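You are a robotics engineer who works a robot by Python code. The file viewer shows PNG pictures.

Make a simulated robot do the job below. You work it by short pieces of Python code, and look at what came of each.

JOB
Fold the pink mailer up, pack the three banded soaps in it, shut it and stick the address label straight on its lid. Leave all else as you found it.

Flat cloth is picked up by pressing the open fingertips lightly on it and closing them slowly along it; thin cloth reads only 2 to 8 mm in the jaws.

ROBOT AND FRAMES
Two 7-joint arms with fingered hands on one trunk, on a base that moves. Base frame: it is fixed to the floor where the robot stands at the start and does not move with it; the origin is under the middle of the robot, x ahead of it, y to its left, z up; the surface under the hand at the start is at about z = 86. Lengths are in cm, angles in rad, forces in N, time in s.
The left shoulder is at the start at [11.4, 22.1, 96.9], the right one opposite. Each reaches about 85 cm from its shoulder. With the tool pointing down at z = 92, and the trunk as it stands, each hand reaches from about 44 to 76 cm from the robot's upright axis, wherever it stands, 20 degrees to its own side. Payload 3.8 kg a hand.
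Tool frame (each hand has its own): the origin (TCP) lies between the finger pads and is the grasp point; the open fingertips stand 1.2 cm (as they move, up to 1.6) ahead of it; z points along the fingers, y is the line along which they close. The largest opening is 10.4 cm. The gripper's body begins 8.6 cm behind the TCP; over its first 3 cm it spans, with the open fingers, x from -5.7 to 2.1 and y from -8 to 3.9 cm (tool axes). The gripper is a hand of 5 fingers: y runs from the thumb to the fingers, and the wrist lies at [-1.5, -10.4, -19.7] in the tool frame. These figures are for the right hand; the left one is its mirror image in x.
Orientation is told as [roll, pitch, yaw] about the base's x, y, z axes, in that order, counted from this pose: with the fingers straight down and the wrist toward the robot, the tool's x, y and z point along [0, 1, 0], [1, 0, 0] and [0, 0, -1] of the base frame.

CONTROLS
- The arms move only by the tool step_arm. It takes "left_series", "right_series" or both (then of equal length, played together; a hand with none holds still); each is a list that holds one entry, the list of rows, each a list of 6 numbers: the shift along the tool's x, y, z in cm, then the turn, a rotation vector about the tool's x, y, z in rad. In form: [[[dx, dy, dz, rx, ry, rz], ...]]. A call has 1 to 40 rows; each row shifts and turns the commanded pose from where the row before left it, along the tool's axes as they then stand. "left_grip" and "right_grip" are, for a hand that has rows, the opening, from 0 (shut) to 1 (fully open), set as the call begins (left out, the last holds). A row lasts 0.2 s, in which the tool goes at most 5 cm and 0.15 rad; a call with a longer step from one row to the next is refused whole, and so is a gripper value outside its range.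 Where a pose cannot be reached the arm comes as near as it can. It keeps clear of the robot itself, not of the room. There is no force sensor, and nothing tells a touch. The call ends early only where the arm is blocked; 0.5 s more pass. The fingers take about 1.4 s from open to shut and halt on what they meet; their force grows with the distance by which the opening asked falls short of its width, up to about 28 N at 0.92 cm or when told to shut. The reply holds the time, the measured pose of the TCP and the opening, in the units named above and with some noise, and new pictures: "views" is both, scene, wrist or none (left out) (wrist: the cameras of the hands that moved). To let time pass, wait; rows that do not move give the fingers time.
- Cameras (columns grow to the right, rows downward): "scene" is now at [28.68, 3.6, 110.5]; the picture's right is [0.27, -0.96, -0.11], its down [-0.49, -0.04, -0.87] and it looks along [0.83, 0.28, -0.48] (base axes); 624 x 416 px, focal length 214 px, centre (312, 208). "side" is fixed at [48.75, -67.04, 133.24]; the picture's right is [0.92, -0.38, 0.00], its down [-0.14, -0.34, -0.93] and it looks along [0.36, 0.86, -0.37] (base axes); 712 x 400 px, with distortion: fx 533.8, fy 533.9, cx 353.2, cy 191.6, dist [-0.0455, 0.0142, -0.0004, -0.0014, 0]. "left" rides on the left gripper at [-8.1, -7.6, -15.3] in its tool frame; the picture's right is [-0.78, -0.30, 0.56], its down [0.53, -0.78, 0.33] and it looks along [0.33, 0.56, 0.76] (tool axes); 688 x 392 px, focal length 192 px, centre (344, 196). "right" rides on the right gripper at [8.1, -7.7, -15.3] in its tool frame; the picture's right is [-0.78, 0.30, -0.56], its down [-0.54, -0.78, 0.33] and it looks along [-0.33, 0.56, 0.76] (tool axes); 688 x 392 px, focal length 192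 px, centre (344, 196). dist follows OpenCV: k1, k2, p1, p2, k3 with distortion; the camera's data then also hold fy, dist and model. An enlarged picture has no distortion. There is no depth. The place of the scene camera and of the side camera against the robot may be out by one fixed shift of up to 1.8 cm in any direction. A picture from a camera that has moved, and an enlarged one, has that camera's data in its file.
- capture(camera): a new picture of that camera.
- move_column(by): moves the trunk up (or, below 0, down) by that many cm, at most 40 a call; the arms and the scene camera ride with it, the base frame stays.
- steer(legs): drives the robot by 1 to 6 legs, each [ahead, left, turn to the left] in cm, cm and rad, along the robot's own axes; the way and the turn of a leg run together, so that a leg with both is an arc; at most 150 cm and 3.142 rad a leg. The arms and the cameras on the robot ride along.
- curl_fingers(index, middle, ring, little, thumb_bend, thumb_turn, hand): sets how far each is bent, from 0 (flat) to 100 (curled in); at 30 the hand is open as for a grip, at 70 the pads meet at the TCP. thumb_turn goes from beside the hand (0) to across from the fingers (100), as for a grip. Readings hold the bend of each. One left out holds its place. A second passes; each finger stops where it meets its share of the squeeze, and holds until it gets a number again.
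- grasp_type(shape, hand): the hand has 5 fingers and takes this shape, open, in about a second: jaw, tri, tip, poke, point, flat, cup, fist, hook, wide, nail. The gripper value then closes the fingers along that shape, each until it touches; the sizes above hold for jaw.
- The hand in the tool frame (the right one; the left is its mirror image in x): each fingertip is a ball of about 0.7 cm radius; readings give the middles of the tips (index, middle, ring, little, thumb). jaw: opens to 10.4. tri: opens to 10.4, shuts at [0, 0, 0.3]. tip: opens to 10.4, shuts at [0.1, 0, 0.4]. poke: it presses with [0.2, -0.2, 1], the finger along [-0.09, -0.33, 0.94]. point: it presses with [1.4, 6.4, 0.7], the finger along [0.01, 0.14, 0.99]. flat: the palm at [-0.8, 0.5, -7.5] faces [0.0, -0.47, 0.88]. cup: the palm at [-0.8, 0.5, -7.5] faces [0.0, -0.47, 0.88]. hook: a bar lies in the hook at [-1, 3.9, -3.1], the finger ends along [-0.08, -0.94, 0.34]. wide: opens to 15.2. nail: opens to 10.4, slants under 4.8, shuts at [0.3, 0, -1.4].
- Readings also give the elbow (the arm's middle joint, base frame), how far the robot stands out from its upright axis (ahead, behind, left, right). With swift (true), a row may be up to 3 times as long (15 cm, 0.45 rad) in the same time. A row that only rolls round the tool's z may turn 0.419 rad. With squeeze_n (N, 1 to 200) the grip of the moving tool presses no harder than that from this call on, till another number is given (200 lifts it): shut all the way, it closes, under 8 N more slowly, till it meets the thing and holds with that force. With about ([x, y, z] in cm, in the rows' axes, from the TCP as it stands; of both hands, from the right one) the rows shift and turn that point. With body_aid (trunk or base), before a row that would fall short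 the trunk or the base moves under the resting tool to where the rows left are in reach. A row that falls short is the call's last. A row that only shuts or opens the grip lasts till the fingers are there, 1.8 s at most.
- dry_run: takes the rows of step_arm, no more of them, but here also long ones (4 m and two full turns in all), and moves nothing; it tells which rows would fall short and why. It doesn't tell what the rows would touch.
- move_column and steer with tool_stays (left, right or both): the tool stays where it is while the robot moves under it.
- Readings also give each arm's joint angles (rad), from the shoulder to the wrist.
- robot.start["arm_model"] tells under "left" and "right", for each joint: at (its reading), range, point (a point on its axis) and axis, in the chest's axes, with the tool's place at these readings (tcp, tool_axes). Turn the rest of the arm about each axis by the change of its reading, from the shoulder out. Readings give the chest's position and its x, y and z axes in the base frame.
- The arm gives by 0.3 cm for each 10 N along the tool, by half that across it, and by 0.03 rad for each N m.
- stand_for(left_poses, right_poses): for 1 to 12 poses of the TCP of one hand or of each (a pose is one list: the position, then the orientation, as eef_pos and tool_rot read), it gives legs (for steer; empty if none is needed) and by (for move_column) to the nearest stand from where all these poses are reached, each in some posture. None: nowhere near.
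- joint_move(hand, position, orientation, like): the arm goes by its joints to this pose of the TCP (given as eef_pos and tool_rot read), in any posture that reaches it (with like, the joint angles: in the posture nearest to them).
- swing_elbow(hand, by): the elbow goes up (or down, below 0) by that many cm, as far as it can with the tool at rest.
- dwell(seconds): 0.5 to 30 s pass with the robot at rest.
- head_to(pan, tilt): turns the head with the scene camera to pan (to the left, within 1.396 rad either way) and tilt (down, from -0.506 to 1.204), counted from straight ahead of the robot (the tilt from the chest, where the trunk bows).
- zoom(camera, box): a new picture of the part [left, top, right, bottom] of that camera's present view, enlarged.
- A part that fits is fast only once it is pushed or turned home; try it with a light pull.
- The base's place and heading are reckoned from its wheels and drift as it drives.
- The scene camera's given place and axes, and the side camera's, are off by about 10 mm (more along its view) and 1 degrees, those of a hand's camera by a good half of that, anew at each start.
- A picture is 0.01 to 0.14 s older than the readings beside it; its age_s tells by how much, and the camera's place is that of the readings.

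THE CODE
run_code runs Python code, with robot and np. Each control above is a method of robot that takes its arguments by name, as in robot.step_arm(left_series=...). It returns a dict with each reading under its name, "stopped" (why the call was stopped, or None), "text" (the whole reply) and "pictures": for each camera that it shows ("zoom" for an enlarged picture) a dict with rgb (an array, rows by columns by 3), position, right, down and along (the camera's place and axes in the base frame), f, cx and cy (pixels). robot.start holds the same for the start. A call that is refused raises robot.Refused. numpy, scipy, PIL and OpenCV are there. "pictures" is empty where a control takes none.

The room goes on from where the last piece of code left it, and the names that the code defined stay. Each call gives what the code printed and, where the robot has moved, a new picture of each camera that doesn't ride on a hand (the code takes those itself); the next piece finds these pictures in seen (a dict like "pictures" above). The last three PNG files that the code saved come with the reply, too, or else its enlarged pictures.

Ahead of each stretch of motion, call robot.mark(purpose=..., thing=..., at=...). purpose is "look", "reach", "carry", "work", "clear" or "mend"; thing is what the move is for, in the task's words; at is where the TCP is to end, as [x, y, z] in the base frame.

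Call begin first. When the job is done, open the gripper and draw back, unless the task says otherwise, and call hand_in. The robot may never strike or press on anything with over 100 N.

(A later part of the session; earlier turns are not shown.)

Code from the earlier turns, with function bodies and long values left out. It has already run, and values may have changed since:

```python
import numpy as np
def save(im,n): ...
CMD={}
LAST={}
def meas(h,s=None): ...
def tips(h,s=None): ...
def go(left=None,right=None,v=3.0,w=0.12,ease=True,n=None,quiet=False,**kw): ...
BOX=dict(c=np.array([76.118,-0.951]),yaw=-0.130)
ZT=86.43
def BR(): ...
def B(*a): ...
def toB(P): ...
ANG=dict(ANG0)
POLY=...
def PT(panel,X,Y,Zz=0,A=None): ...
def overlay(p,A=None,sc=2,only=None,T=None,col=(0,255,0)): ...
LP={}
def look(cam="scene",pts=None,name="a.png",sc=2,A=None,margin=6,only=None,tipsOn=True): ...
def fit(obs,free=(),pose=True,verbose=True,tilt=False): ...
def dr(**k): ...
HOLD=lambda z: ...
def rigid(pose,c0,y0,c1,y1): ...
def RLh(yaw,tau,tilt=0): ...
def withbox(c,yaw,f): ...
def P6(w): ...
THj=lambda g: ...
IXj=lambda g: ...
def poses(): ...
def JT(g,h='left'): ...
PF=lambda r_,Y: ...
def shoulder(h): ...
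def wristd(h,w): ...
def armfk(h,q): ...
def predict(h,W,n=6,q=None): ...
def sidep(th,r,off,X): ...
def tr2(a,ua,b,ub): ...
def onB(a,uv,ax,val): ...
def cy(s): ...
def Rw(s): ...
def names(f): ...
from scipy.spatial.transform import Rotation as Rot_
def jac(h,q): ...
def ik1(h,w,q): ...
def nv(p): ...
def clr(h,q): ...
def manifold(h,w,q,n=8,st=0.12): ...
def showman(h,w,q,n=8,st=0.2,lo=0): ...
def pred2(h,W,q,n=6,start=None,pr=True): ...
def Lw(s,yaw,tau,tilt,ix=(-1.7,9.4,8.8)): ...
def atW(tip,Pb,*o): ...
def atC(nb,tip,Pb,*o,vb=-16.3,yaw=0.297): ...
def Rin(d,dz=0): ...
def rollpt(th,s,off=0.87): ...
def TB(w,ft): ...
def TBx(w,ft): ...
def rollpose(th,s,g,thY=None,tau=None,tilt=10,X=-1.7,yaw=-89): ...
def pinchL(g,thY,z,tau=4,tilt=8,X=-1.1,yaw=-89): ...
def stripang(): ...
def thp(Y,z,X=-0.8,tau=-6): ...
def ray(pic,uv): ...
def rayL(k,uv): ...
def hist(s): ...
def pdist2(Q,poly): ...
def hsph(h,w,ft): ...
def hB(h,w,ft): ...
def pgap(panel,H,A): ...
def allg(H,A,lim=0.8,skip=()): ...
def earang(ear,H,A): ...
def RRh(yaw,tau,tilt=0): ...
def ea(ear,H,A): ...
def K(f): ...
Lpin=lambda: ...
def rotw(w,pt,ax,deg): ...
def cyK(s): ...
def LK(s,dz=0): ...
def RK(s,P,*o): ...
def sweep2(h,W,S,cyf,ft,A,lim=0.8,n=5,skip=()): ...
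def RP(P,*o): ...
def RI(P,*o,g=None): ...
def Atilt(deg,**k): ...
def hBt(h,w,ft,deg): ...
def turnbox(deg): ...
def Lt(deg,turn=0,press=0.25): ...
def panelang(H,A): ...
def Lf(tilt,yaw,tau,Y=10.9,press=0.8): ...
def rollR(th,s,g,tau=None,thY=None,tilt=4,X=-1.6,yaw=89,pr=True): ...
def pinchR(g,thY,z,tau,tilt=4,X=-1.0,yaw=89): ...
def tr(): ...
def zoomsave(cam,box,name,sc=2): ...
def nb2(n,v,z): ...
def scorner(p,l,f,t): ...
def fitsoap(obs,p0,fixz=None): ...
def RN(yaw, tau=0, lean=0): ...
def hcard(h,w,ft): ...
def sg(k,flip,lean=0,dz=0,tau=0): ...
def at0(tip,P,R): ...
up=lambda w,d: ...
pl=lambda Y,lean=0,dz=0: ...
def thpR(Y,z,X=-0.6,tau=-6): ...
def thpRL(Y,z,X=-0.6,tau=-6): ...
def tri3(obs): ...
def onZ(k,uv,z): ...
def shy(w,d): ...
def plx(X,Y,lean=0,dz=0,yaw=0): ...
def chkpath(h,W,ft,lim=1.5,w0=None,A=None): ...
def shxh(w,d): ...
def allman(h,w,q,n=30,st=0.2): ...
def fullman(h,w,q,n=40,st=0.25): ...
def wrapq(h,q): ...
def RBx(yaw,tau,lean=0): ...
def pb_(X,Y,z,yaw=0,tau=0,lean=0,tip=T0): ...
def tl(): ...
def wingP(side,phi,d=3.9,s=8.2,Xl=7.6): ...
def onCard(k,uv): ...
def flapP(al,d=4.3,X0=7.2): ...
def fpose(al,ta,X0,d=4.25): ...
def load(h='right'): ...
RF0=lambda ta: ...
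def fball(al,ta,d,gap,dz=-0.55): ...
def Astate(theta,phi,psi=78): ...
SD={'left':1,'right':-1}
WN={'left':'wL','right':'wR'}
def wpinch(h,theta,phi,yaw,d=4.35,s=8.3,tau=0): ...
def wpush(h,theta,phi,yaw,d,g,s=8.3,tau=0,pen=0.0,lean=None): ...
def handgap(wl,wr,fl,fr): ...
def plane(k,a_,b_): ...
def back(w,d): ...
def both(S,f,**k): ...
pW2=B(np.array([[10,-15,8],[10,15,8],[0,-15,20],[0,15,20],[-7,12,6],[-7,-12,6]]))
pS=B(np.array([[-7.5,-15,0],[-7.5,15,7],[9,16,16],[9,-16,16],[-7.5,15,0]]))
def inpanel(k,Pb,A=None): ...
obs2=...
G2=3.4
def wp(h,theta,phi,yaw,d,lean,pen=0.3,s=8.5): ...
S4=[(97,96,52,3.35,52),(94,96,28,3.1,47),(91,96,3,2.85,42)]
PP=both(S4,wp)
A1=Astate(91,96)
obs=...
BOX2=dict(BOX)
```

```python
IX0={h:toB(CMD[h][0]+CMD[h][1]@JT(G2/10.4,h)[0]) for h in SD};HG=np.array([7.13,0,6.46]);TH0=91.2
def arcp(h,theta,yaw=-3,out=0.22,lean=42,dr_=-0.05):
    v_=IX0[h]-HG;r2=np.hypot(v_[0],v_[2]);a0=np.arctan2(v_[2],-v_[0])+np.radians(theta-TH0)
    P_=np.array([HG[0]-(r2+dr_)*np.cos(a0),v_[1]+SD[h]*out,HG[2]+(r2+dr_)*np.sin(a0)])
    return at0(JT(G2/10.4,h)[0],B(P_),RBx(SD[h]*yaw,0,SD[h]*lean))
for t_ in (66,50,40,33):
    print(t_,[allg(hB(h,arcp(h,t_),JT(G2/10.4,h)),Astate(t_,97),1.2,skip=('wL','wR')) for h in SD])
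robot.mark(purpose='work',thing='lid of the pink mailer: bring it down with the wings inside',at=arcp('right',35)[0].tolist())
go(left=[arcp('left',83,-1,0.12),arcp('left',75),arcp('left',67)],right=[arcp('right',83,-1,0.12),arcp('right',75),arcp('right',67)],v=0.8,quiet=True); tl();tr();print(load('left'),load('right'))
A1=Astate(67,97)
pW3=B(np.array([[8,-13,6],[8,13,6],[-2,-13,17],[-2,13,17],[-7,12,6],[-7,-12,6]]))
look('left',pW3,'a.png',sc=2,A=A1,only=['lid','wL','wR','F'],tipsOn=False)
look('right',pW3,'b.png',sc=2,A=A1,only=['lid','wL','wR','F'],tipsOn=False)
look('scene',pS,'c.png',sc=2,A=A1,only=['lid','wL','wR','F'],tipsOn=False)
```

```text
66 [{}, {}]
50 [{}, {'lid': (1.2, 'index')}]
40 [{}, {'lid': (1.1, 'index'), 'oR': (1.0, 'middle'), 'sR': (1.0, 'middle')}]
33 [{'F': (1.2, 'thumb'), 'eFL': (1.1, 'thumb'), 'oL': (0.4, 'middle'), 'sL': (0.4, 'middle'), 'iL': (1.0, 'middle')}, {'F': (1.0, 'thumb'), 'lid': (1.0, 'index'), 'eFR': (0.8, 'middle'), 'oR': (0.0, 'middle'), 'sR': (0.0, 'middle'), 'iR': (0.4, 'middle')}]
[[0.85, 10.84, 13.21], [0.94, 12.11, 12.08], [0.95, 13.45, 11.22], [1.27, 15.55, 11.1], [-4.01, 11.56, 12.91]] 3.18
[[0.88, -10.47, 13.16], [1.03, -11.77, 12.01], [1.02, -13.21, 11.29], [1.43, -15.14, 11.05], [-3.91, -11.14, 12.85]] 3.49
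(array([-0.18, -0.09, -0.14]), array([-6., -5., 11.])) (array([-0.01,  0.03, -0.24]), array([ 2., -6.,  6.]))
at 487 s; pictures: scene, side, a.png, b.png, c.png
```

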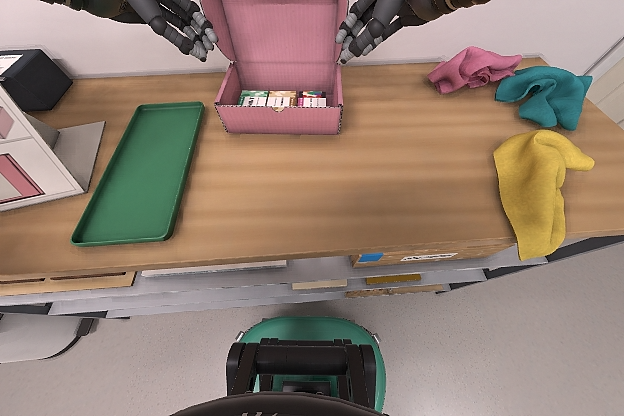

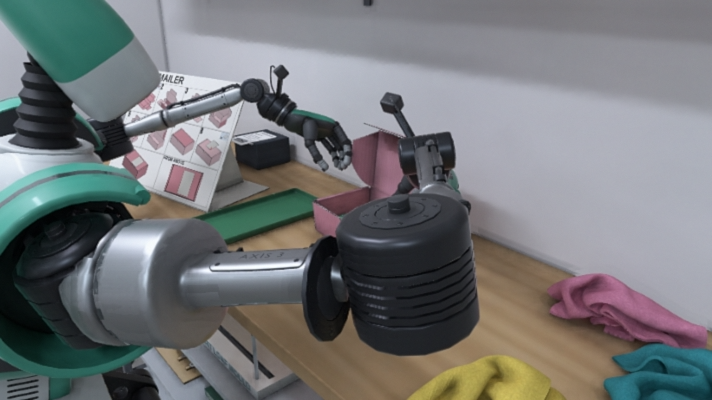

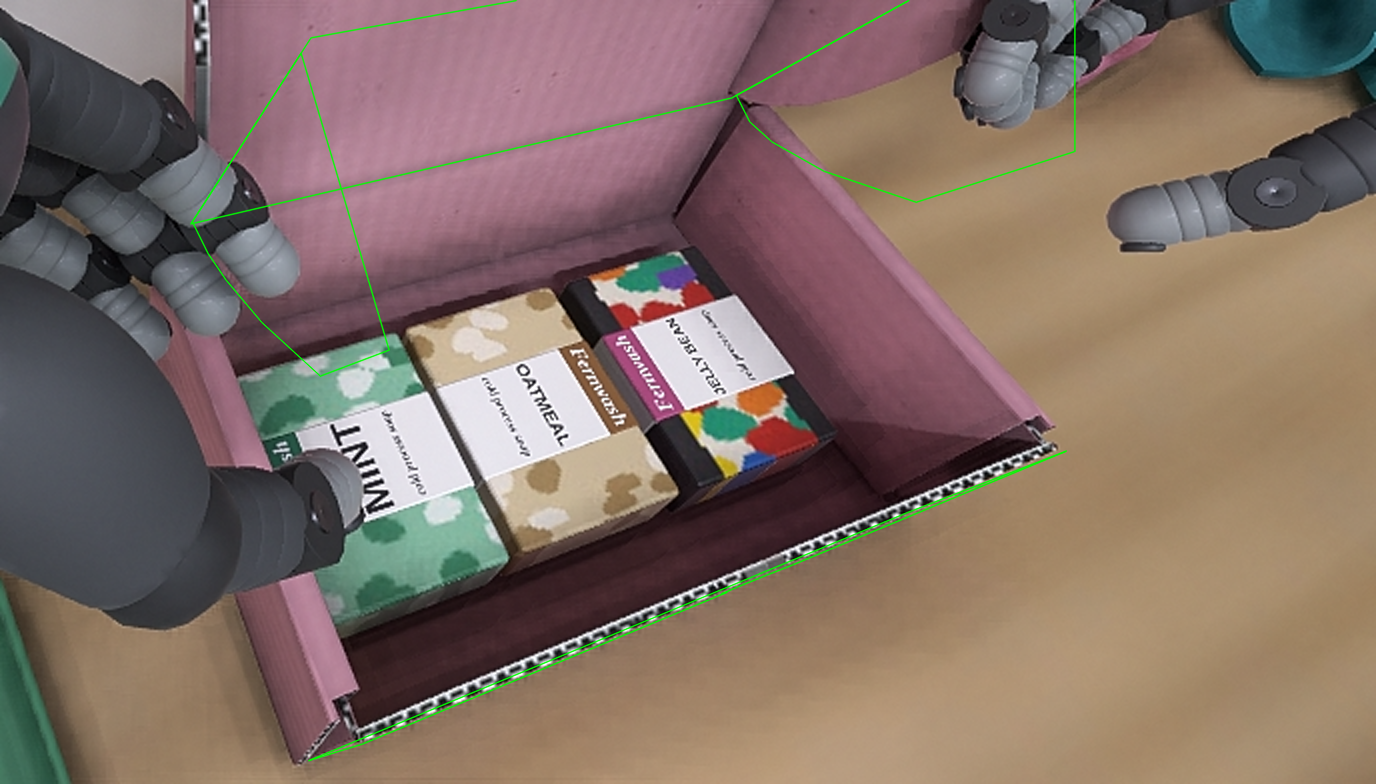

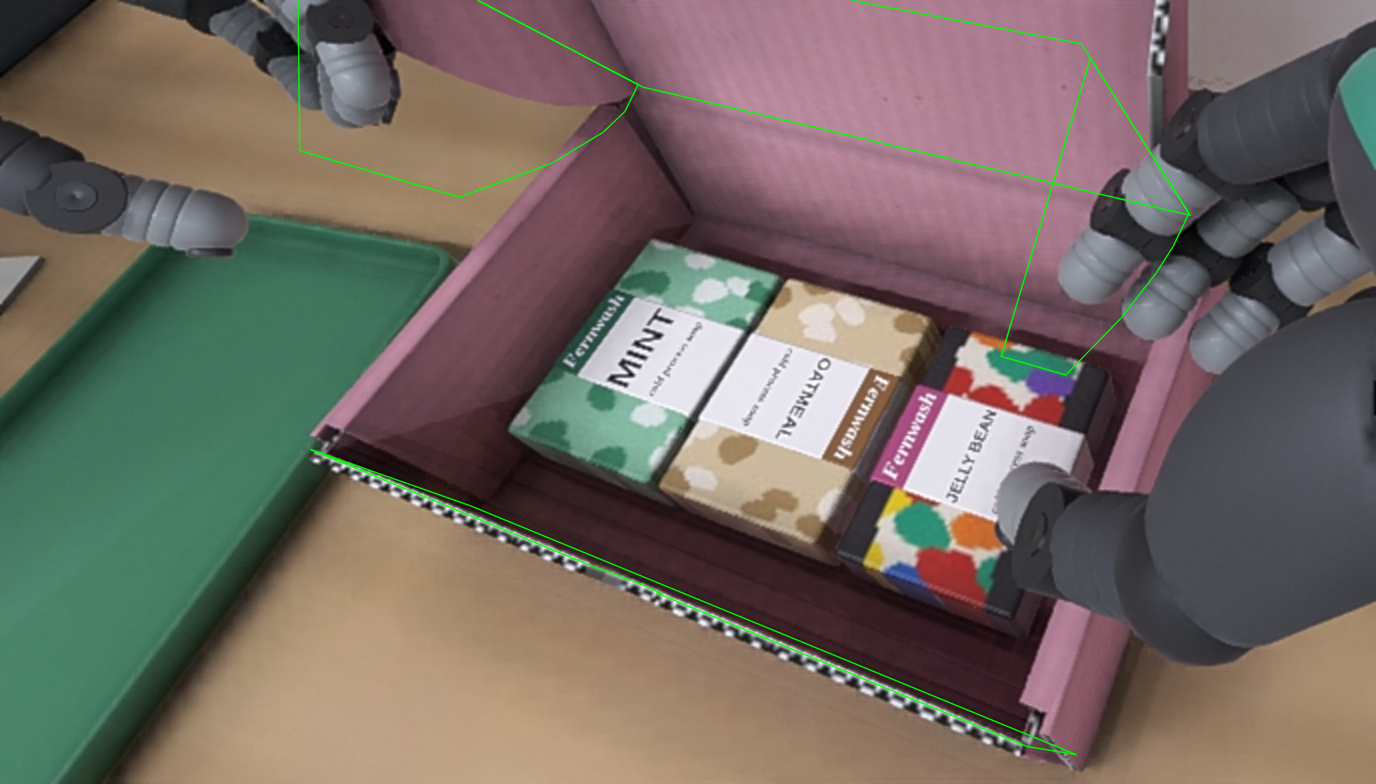

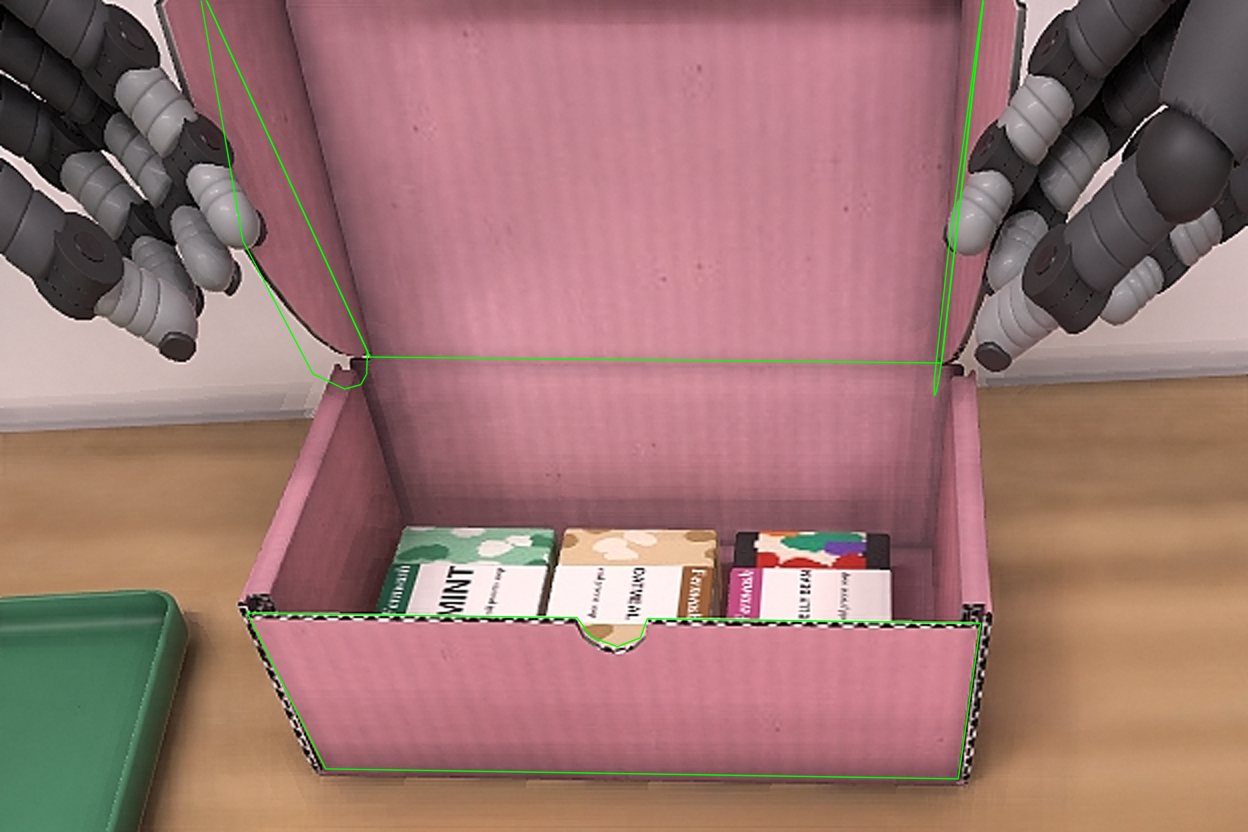

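```python
pW4=B(np.array([[9,-14,6],[9,14,6],[1,-14,22],[1,14,22],[9,12,20],[9,-12,20]]))
look('left',pW4,'a.png',sc=2,A=Astate(94,60),only=['lid','wL','wR','flap'],tipsOn=False)
look('right',pW4,'b.png',sc=2,A=Astate(94,60),only=['lid','wL','wR','flap'],tipsOn=False)
look('side',pW4,'c.png',sc=2,A=Astate(94,60),only=['lid','wL','flap'],tipsOn=False)
```

```text
at 487 s; pictures: a.png, b.png, c.png
```

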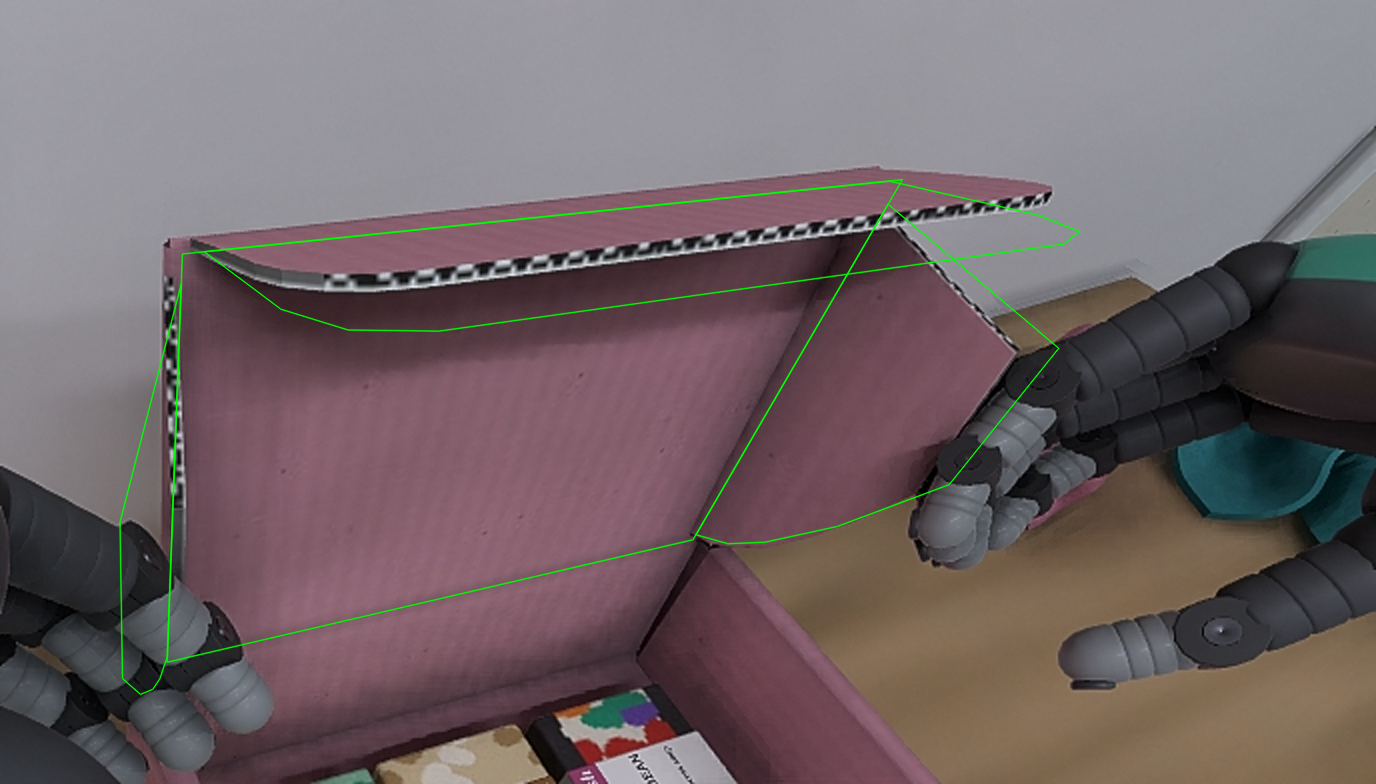

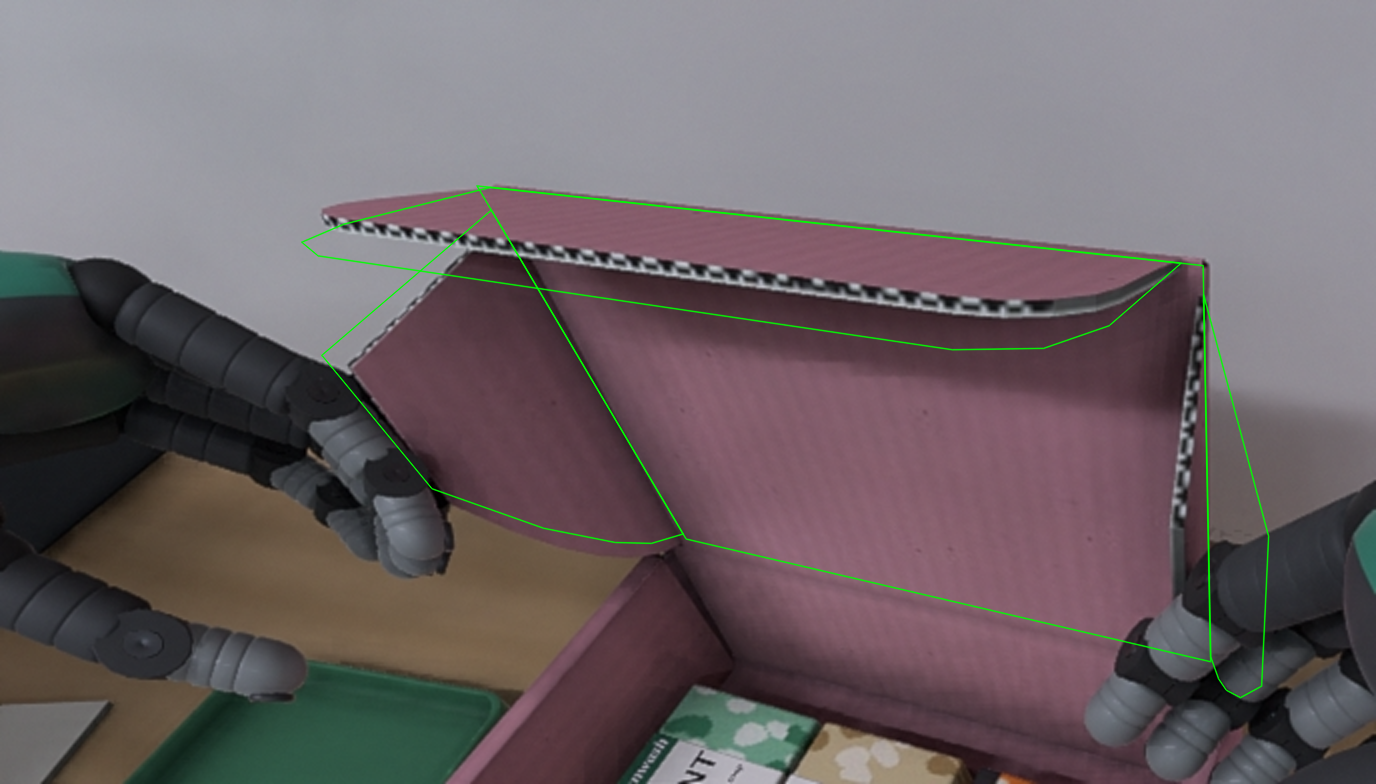

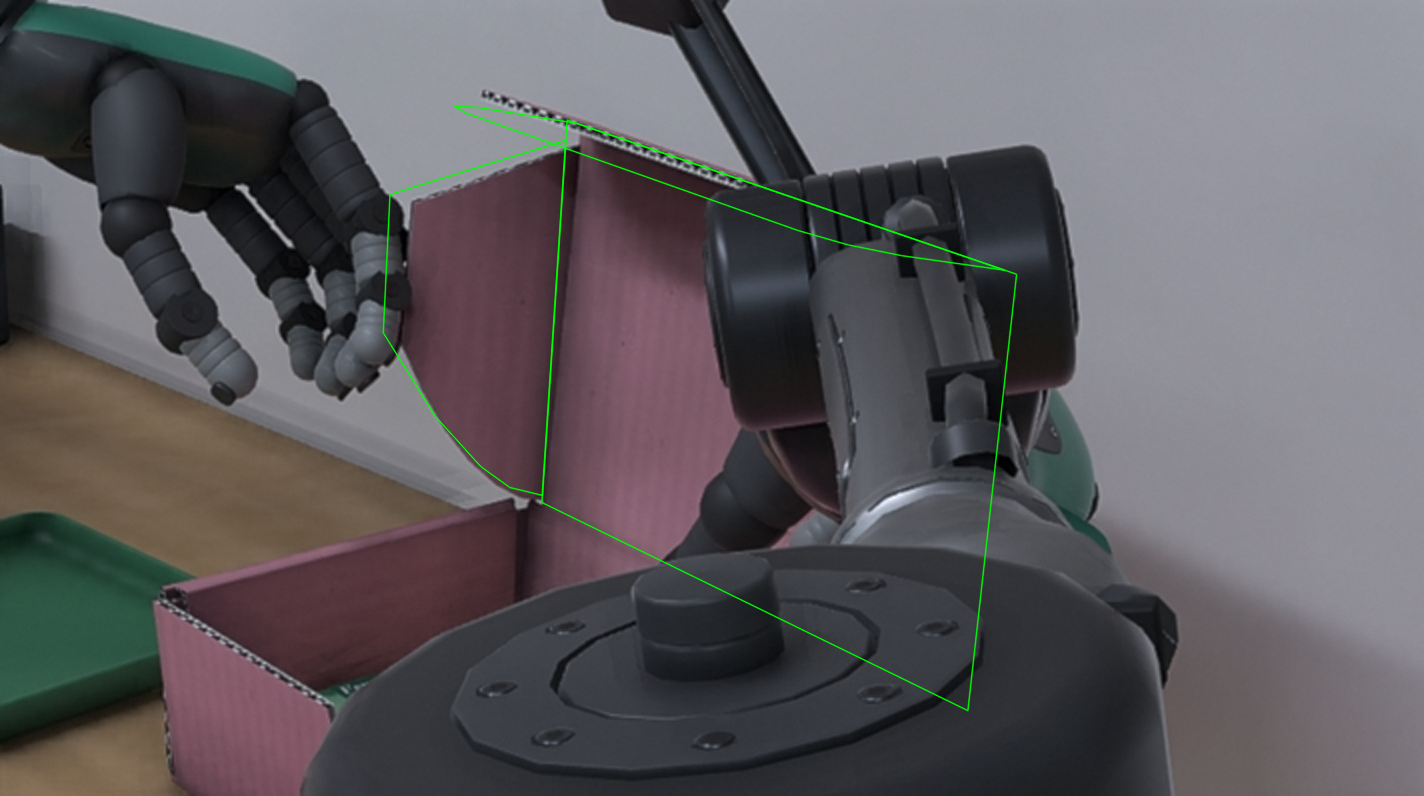

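```python
obs=[('a',(166,243),'lid',26,10.2),('a',(877,168),'lid',26,-10.2),('a',(179,505),'wL',23.4,15.75),('a',(1016,352),'wR',23.4,-15.75),('a',(330,283),'flap',31.9,7.7),
('b',(1206,261),'lid',26,-10.2),('b',(1178,518),'wR',23.4,-15.75),('b',(351,369),'wL',23.4,15.75),('b',(1045,307),'flap',31.9,-7.7),('c',(412,203),'wL',23.4,15.75),('c',(403,345),'wL',18.8,15.75),('c',(485,94),'flap',31.9,7.7)]
ANG.update(Astate(96,68))
fit(obs,free=('lid','wL','wR','flap'),pose=False)
print(np.round(PT('lid',26,0),2),allg(hB('left',meas('left'),LAST['left_fingertips']),ANG,2),allg(hB('right',meas('right'),LAST['right_fingertips']),ANG,2))
G3=5.7;YW=-45
def corner(h,theta,phi,d=3.5,s=9.0,off=0.8,g=None,yaw=YW):
    sd=SD[h];g=G3 if g is None else g
    P_=PT(WN[h],13.1+s,sd*(10.2+d),-off,Astate(theta,phi))
    R_=Rot_.from_rotvec(-BR()[:,1]*np.radians(90-theta)).as_matrix()@RBx(sd*yaw,0,0)
    return at0(JT(g/10.4,h)[4],B(P_),R_)
def parts(h,w,g,A,ks):
    H_=hB(h,w,JT(g/10.4,h));return {k:{n_:round(float(pgap(k,tuple(x_[H_[2]==n_] for x_ in H_),A)[0]),1) for n_ in ('thumb','index','middle','palm')} for k in ks}
for t_,ph,off in [(96,68,1.4),(95,97,0.8),(60,97,0.8),(33,97,0.8)]:
    wl,wr=corner('left',t_,ph,off=off),corner('right',t_,ph,off=off)
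    print(t_,ph,parts('left',wl,G3,Astate(t_,ph),('wL','lid','flap')),allg(hB('left',wl,JT(G3/10.4)),Astate(t_,ph),2,skip=('wL','lid','flap')),handgap(wl,wr,JT(G3/10.4),JT(G3/10.4,'right')))
    print('   ',np.round(TBx(wl,JT(G3/10.4))[[0,4]],1).tolist())
```

```text
BOX [88.66 16.23] 0.1993 {'lid': -2.7, 'wL': 75.8, 'wR': 80.3, 'flap': 77.6} res [0.14 0.1  0.28 0.16 1.49 0.3  0.19 0.46 1.23 0.28 0.31 0.23]
[ 8.77  0.   19.26] {'wL': (0.4, 'index')} {'wR': (0.3, 'index')}
96 68 {'wL': {'thumb': 0.6, 'index': 2.7, 'middle': 2.8, 'palm': 4.4}, 'lid': {'thumb': 3.0, 'index': 1.2, 'middle': 2.4, 'palm': 3.6}, 'flap': {'thumb': 2.5, 'index': 1.2, 'middle': 3.2, 'palm': 3.6}} {} (11.5, 'index')
    [[10.0, 7.3, 15.1], [5.4, 12.8, 15.7]]
95 97 {'wL': {'thumb': 0.0, 'index': 4.5, 'middle': 3.8, 'palm': 4.6}, 'lid': {'thumb': 2.8, 'index': 0.3, 'middle': 1.5, 'palm': 3.7}, 'flap': {'thumb': 0.7, 'index': 0.4, 'middle': 2.4, 'palm': 3.4}} {} (7.0, 'index')
    [[9.0, 5.1, 15.3], [4.4, 10.6, 15.7]]
60 97 {'wL': {'thumb': 0.0, 'index': 4.5, 'middle': 3.8, 'palm': 4.6}, 'lid': {'thumb': 2.8, 'index': 0.3, 'middle': 1.5, 'palm': 3.7}, 'flap': {'thumb': 0.7, 'index': 0.4, 'middle': 2.4, 'palm': 3.4}} {} (7.0, 'index')
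    [[3.6, 5.1, 14.7], [-0.5, 10.6, 12.5]]
33 97 {'wL': {'thumb': 0.0, 'index': 4.5, 'middle': 3.8, 'palm': 4.6}, 'lid': {'thumb': 2.8, 'index': 0.3, 'middle': 1.5, 'palm': 3.7}, 'flap': {'thumb': 0.7, 'index': 0.4, 'middle': 2.4, 'palm': 3.4}} {'F': (1.9, 'thumb'), 'eFL': (1.2, 'thumb'), 'oL': (1.1, 'thumb'), 'sL': (1.1, 'thumb'), 'iL': (1.1, 'thumb')} (7.0, 'index')
    [[0.2, 5.1, 12.2], [-2.4, 10.6, 8.4]]
at 487 s; pictures: none, as the robot has not moved
```

```python
G3=5.4
def ixp(h,X,Y,z,yaw,lean,tau=0,g=None): 
    sd=SD[h];return at0(JT((G3 if g is None else g)/10.4,h)[0],B(np.array([X,sd*Y,z])),RBx(sd*yaw,tau,sd*lean))
WA={h:[ixp(h,0.9,13.4,14.0,-8,35),ixp(h,4.6,14.0,15.0,-22,21),ixp(h,9.6,11.8,15.4,-38,6),corner(h,97.5,80,off=1.5)] for h in SD}
for h in SD:
    chkpath(h,WA[h],JT(G3/10.4,h),1.0)
    W=WA[h]+[corner(h,96,94),corner(h,65,94),corner(h,35,94)]
    pred2(h,W,np.array(LAST[h+'_joint angles']),n=8)
print([hcard('left',w,JT(0.5)) for w in WA['left']])
dr(left=WA['left']+[corner('left',96,94),corner('left',65,94),corner('left',35,94)],right=WA['right']+[corner('right',96,94),corner('right',65,94),corner('right',35,94)])
```

```text
{'wL': (-0.4, 'index')}
{}
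{}
{'lid': (0.5, 'index'), 'flap': (0.7, 'index'), 'wL': (0.4, 'thumb')}
0 el [ 55.   34.7 105.1] wr [ 81.5  18.3 115.7] [ 1.4   1.1  -0.91  1.74  1.66 -1.08  0.6 ] clr [9.  9.  3.5 9. ] 
1 el [ 60.3  30.1 106.5] wr [ 87.6  16.9 119.4] [ 1.57  0.87 -0.96  1.42  1.62 -1.31  0.2 ] clr [9.  9.  2.5 9. ] 
2 el [ 64.7  23.3 109.3] wr [ 93.2  12.2 121.6] [ 1.72  0.6  -1.03  1.05  1.53 -1.39 -0.24] clr [9.  9.  2.5 7.2] 
3 el [ 66.5  17.9 111.2] wr [ 95.3   6.6 122.6] [ 1.8   0.4  -1.08  0.84  1.53 -1.47 -0.35] clr [9.  9.  4.8 5.7] 
4 el [ 66.4  18.6 110.6] wr [ 94.    5.2 122.5] [ 1.78  0.43 -1.08  0.95  1.52 -1.45 -0.29] clr [9.  9.  8.2 5.9] 
5 el [ 59.6  30.8 105.4] wr [ 79.4   6.8 116.1] [ 1.52  0.9  -1.06  1.85  1.15 -0.97  0.02] clr [9.  9.  6.3 8.5] 
6 el [ 52.5  35.1 100.2] wr [ 70.5   7.7 103.5] [ 1.04  1.11 -0.96  2.22  0.12 -0.58  0.54] clr [8.3 8.9 8.  9. ] 
{'wR': (-0.5, 'index')}
{}
{}
{'lid': (0.5, 'index'), 'flap': (0.7, 'index'), 'wR': (0.6, 'index')}
0 el [ 49.  -57.7 114.7] wr [ 75.6 -38.2 115.7] [ 2.14  1.02 -1.82  1.85  1.73 -0.73  0.91] clr [9. 9. 9. 9.] 
1 el [ 53.2 -54.2 115.9] wr [ 81.8 -38.1 119.4] [ 2.12  0.83 -1.75  1.53  1.9  -0.93  0.42] clr [9. 9. 9. 9.] 
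2 el [ 58.4 -47.8 116.6] wr [ 88.2 -34.7 121.6] [ 2.08  0.55 -1.7   1.14  1.93 -1.06 -0.05] clr [9. 9. 9. 9.] 
3 el [ 61.3 -41.5 116.7] wr [ 91.5 -29.7 122.6] [ 2.06  0.32 -1.68  0.86  1.99 -1.21 -0.21] clr [9. 9. 9. 9.] 
4 el [ 61.1 -41.8 117. ] wr [ 90.5 -28.  122.5] [ 2.07  0.33 -1.69  0.94  1.96 -1.16 -0.15] clr [9. 9. 9. 9.] 
5 el [ 54.7 -51.5 118.9] wr [ 75.9 -26.5 116. ] [ 2.24  0.71 -1.92  1.82  1.15 -0.67  0.57] clr [9. 9. 9. 9.] 
6 el [ 53.7 -54.8 110.9] wr [ 67.  -25.6 103.5] [ 1.9   0.86 -1.88  2.18 -0.1  -0.89  1.15] clr [9. 9. 9. 9.] 
[('wrist', 4.7), ('wrist', 8.7), ('wrist', 15.8), ('wrist', 21.4)]
every row is in reach
left fingertips at the last pose, as now bent (base frame): [[87.4, 22.3, 98.2], [87.9, 23.6, 99.2], [87.9, 24.8, 100.3], [87.5, 25.7, 102.0], [84.9, 25.7, 95.7]]
right fingertips at the last pose, as now bent (base frame): [[89.9, 10.1, 98.2], [90.9, 9.2, 99.2], [91.4, 8.0, 100.3], [91.3, 7.1, 102.1], [88.9, 6.0, 95.7]]
['every row is in reach']
at 487 s; pictures: scene, side
```

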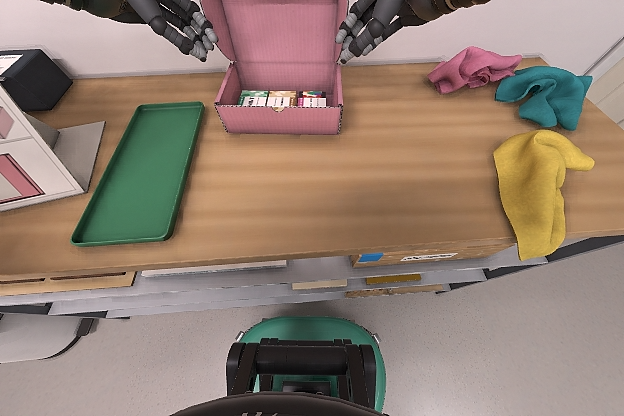

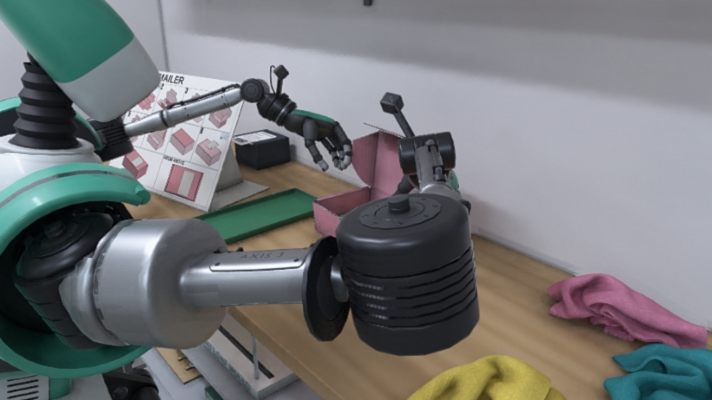

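```python
for h in SD: WA[h][0]=ixp(h,0.3,13.2,13.9,-8,35)
robot.mark(purpose='mend',thing='lid of the pink mailer: grip its corners, thumbs on the wings',at=corner('right',96,94)[0].tolist())
go(left=WA['left'],right=WA['right'],v=1.8,w=0.12,quiet=True,left_grip=G3/10.4,right_grip=G3/15.2); tl();tr()
A1=Astate(97.3,78)
look('left',pW4,'a.png',sc=2,A=A1,only=['lid','wL','wR','flap'],tipsOn=True)
look('right',pW4,'b.png',sc=2,A=A1,only=['lid','wL','wR','flap'],tipsOn=True)
look('scene',pS,'c.png',sc=2,A=A1,only=['lid','wL','wR','F'],tipsOn=True)
```

```text
STOPPED time: 489.6
left_eef_pos: [93.92, 31.24, 102.22]
left_tool_rot: [-0.124, 0.052, -0.473]
left_finger_gap: 4.92
left_shape: jaw
left_bend: [51.0, 51.0, 52.0, 52.0, 51.0, 100.0]
left_fingertips: [[-0.68, 3.14, 0.4], [1.06, 3.22, 0.33], [2.68, 3.26, 0.07], [4.29, 3.36, -1.2], [0.01, -3.24, 0.26]]
left_joint angles: [1.77, 0.503, -1.031, 0.899, 1.515, -1.445, -0.286]
left_elbow: [56.55, 39.48, 110.27]
right_eef_pos: [99.82, 4.39, 102.25]
right_tool_rot: [0.12, 0.044, 0.883]
right_finger_gap: 5.48
right_shape: wide
right_bend: [47.0, 50.0, 50.0, 49.0, 50.0, 100.0]
right_fingertips: [[0.62, 3.74, 0.32], [-1.09, 3.4, 0.35], [-2.73, 3.38, -0.06], [-4.16, 3.71, -1.17], [-0.05, -3.54, 0.28]]
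right_joint angles: [2.053, 0.438, -1.66, 0.949, 1.951, -1.157, -0.133]
right_elbow: [71.05, -24.9, 116.24]
left joints allow a turn about the tool's z of: [0.349, -1.92]
right joints allow a turn about the tool's z of: [1.745, -0.349]
trunk travel left (down, up): [-17.4, 28.2]
robot x, y, heading: [30.82, -1.21, 0.223]
stands out: [75.9, 36.1, 41.3, 38.6]
chest position: [33.95, -0.39, 109.84]
chest axes: [[0.9546, 0.2134, -0.2079], [-0.2182, 0.9759, 0.0001], [0.2029, 0.0453, 0.9782]]
head pan, tilt: [0.0, 0.848]
stopped in row 12 (left hand): the arm was blocked; the commanded pose is now the measured one
Traceback (most recent call last):
  File "code343", line 3, in <module>
    go(left=WA['left'],right=WA['right'],v=1.8,w=0.12,quiet=True,left_grip=G3/10.4,right_grip=G3/15.2); tl();tr()
    ~~^^^^^^^^^^^^^^^^^^^^^^^^^^^^^^^^^^^^^^^^^^^^^^^^^^^^^^^^^^^^^^^^^^^^^^^^^^^^^^^^^^^^^^^^^^^^^^^^
  File "code12", line 39, in go
    return play(plan(left,right,v,w,ease,n),quiet,**kw)
  File "code28", line 17, in play
    print("STOPPED",r["text"]); sync(*PP.keys()); raise RuntimeError("stopped")
                                                  ^^^^^^^^^^^^^^^^^^^^^^^^^^^^^
RuntimeError: stopped
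at 490 s; pictures: scene, side
```

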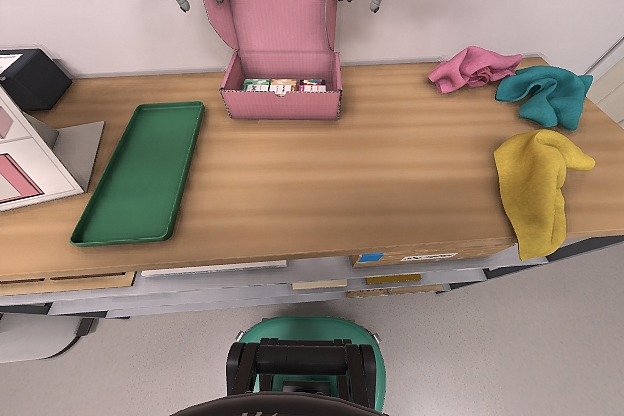

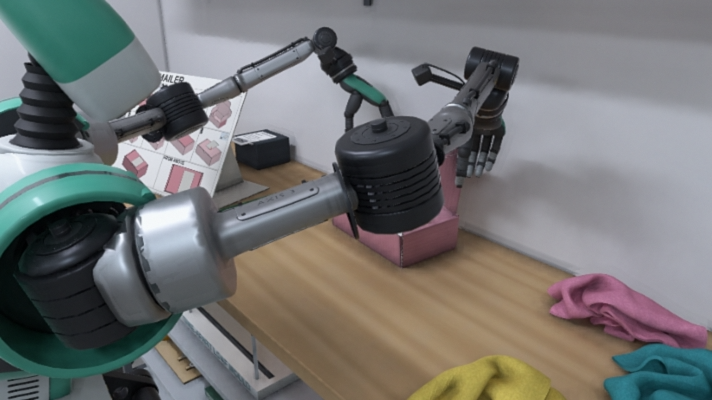

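```python
tl();tr()
print([np.round(nv(meas(h)[0]+meas(h)[1]@np.array(t)),1).tolist() for h in SD for t in LAST[h+'_fingertips'][1:4]])
pW5=B(np.array([[16,-16,6],[16,16,6],[1,-16,22],[1,16,22],[16,12,22],[16,-12,22],[-3,0,0]]))
look('left',pW5,'a.png',sc=2,only=[],tipsOn=False)
look('right',pW5,'b.png',sc=2,only=[],tipsOn=False)
look('scene',B(np.array([[-4,-15,0],[-4,15,7],[14,16,18],[14,-16,18],[-4,15,0]])),'c.png',sc=2,only=[],tipsOn=False)
```

```text
[[10.11, 11.16, 15.31], [11.25, 12.47, 15.16], [12.3, 13.73, 15.22], [13.52, 15.0, 16.27], [5.57, 15.67, 15.7]] 4.92
[[11.06, -10.96, 15.41], [11.86, -12.49, 15.19], [12.91, -13.8, 15.4], [14.18, -14.77, 16.32], [5.85, -16.07, 15.69]] 5.48
[[102.0, 0.1, 101.6], [103.1, 1.2, 101.7], [104.5, 2.4, 102.7], [99.9, -24.8, 101.6], [100.8, -26.2, 101.8], [102.0, -27.3, 102.7]]
at 490 s; pictures: a.png, b.png, c.png
```

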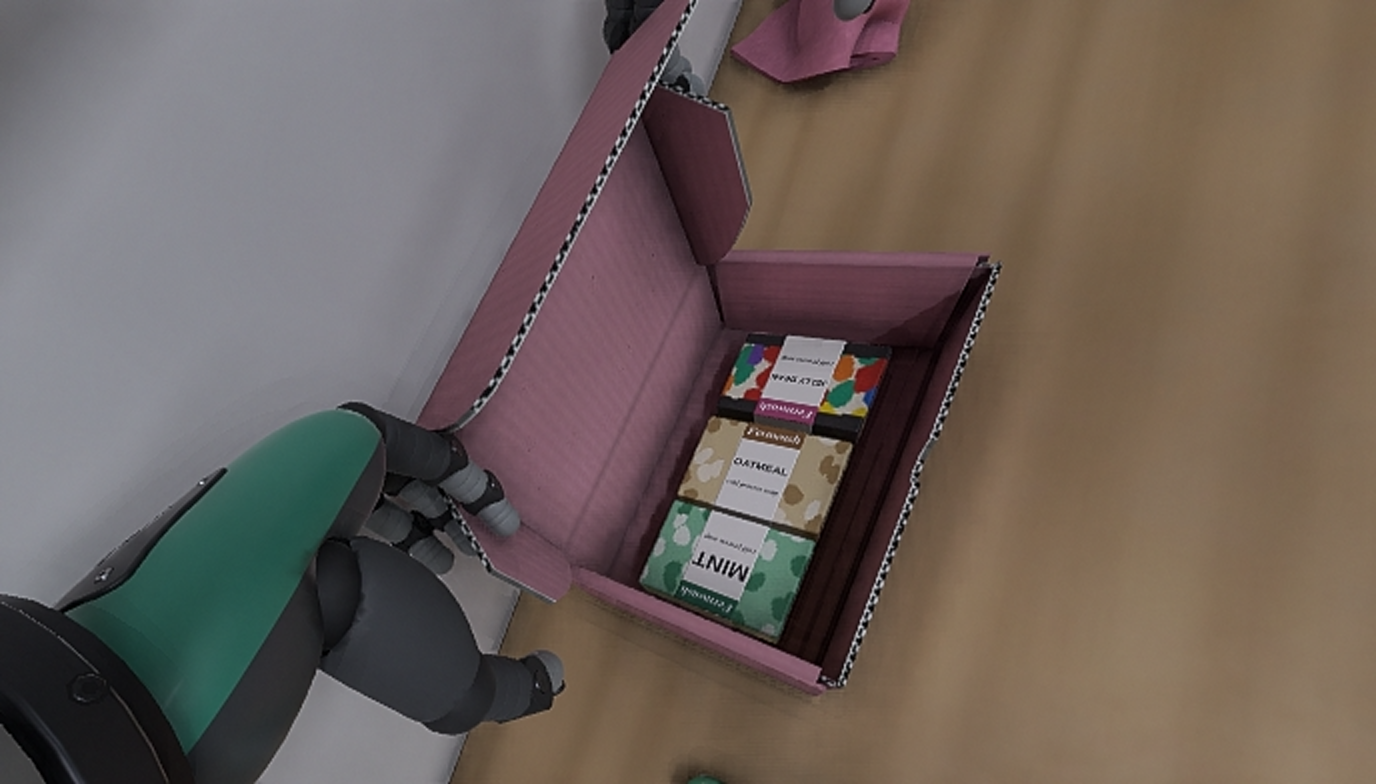

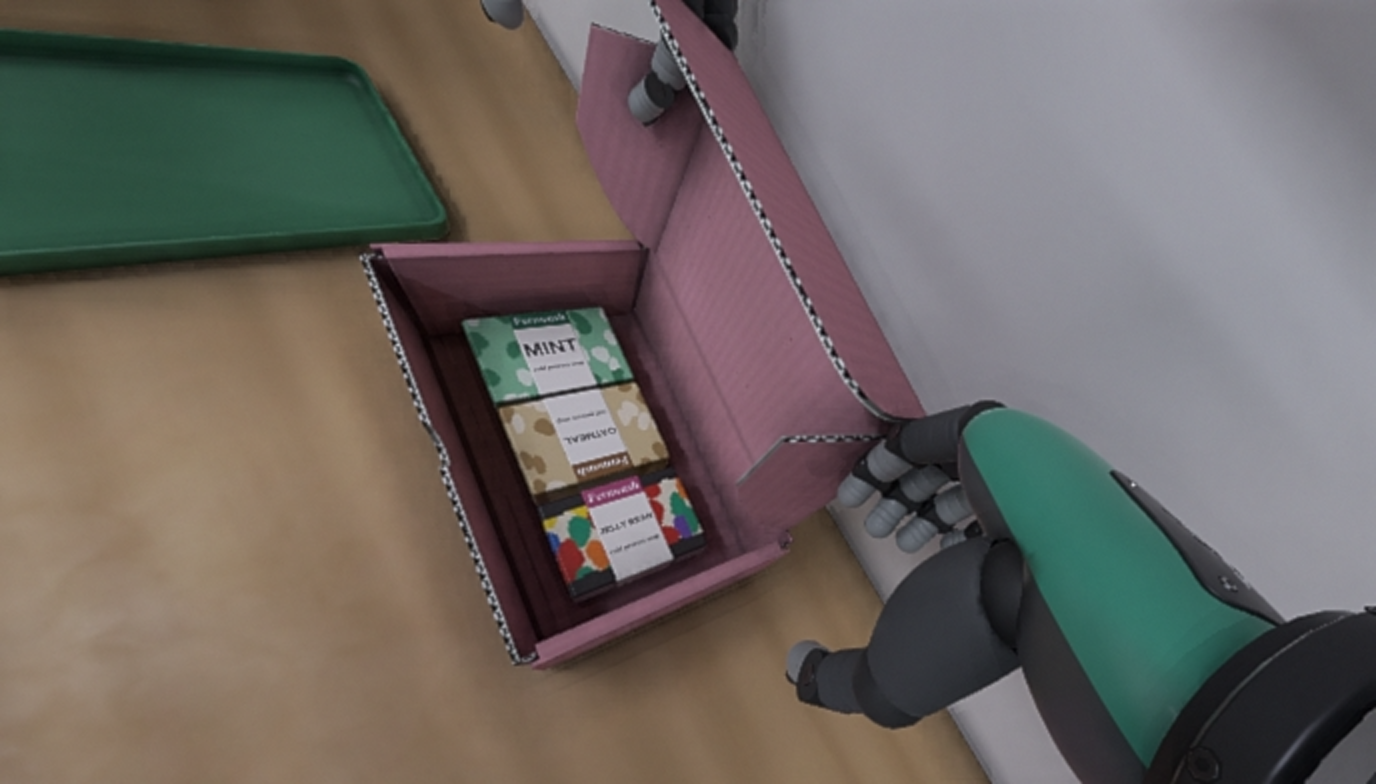

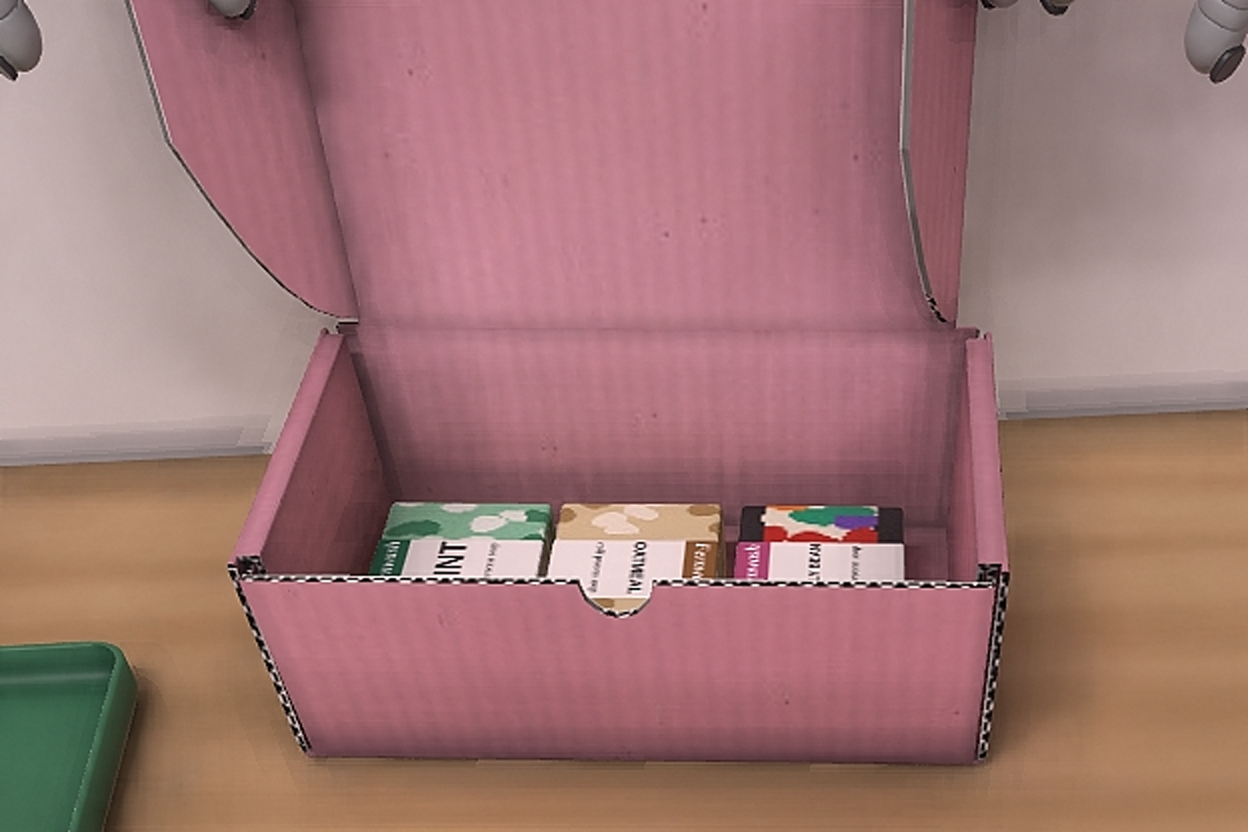

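```python
import inspect
print(POLY)
p=LP['c'][0]; print(p['rgb'].shape, LP['c'][1])
fit([('c',(305,755),'base',-6.62,11.33),('c',(984,760),'base',-6.62,-11.33)],verbose=True)
save(overlay(LP['c'][0],None,2,None,T=np.r_[tips('left'),tips('right')]),'c.png')
```

```text
{'base': [(-6.62, -11.33), (-6.62, 11.33), (6.62, 11.33), (6.62, -11.33)], 'F': [(-6.62, -11), (-6.62, 11), (-13.1, 11), (-13.1, 1.05), (-12.4, 0.75), (-12.05, 0), (-12.4, -0.75), (-13.1, -1.05), (-13.1, -11)], 'Bk': [(6.62, -11), (6.62, 11), (13.1, 11), (13.1, -11)], 'lid': [(13.1, -10.2), (13.1, 10.2), (26, 10.2), (26, -10.2)], 'flap': [(26, -9.72), (26, 9.72), (30, 9.72), (31.4, 9.1), (32, 7.7), (32, -7.7), (31.4, -9.1), (30, -9.72)], 'eBL': [(6.92, 11), (12.9, 11), (12.65, 14.7), (11.3, 17.2), (7.3, 17.2), (6.92, 16.8)], 'eFL': [(-6.92, 11), (-12.9, 11), (-12.65, 14.7), (-11.3, 17.2), (-7.3, 17.2), (-6.92, 16.8)], 'oL': [(-6.8, 11.33), (6.8, 11.33), (6.8, 17.8), (-6.8, 17.8)], 'sL': [(-6.35, 17.8), (6.35, 17.8), (6.35, 18.48), (-6.35, 18.48)], 'iL': [(-6.35, 18.48), (6.35, 18.48), (6.05, 24.78), (-6.05, 24.78)], 'wL': [(13.35, 10.2), (13.6, 11.3), (14.3, 12.3), (16, 13.9), (18.8, 15.75), (23.4, 15.75), (25.35, 10.2)], 'eBR': [(6.92, -11), (12.9, -11), (12.65, -14.7), (11.3, -17.2), (7.3, -17.2), (6.92, -16.8)], 'eFR': [(-6.92, -11), (-12.9, -11), (-12.65, -14.7), (-11.3, -17.2), (-7.3, -17.2), (-6.92, -16.8)], 'oR': [(-6.8, -11.33), (6.8, -11.33), (6.8, -17.8), (-6.8, -17.8)], 'sR': [(-6.35, -17.8), (6.35, -17.8), (6.35, -18.48), (-6.35, -18.48)], 'iR': [(-6.35, -18.48), (6.35, -18.48), (6.05, -24.78), (-6.05, -24.78)], 'wR': [(13.35, -10.2), (13.6, -11.3), (14.3, -12.3), (16, -13.9), (18.8, -15.75), (23.4, -15.75), (25.35, -10.2)]}
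(416, 624, 3) 2
BOX [92.63 17.11] 0.21 {} res [0.05 0.05]
at 490 s; pictures: c.png
```

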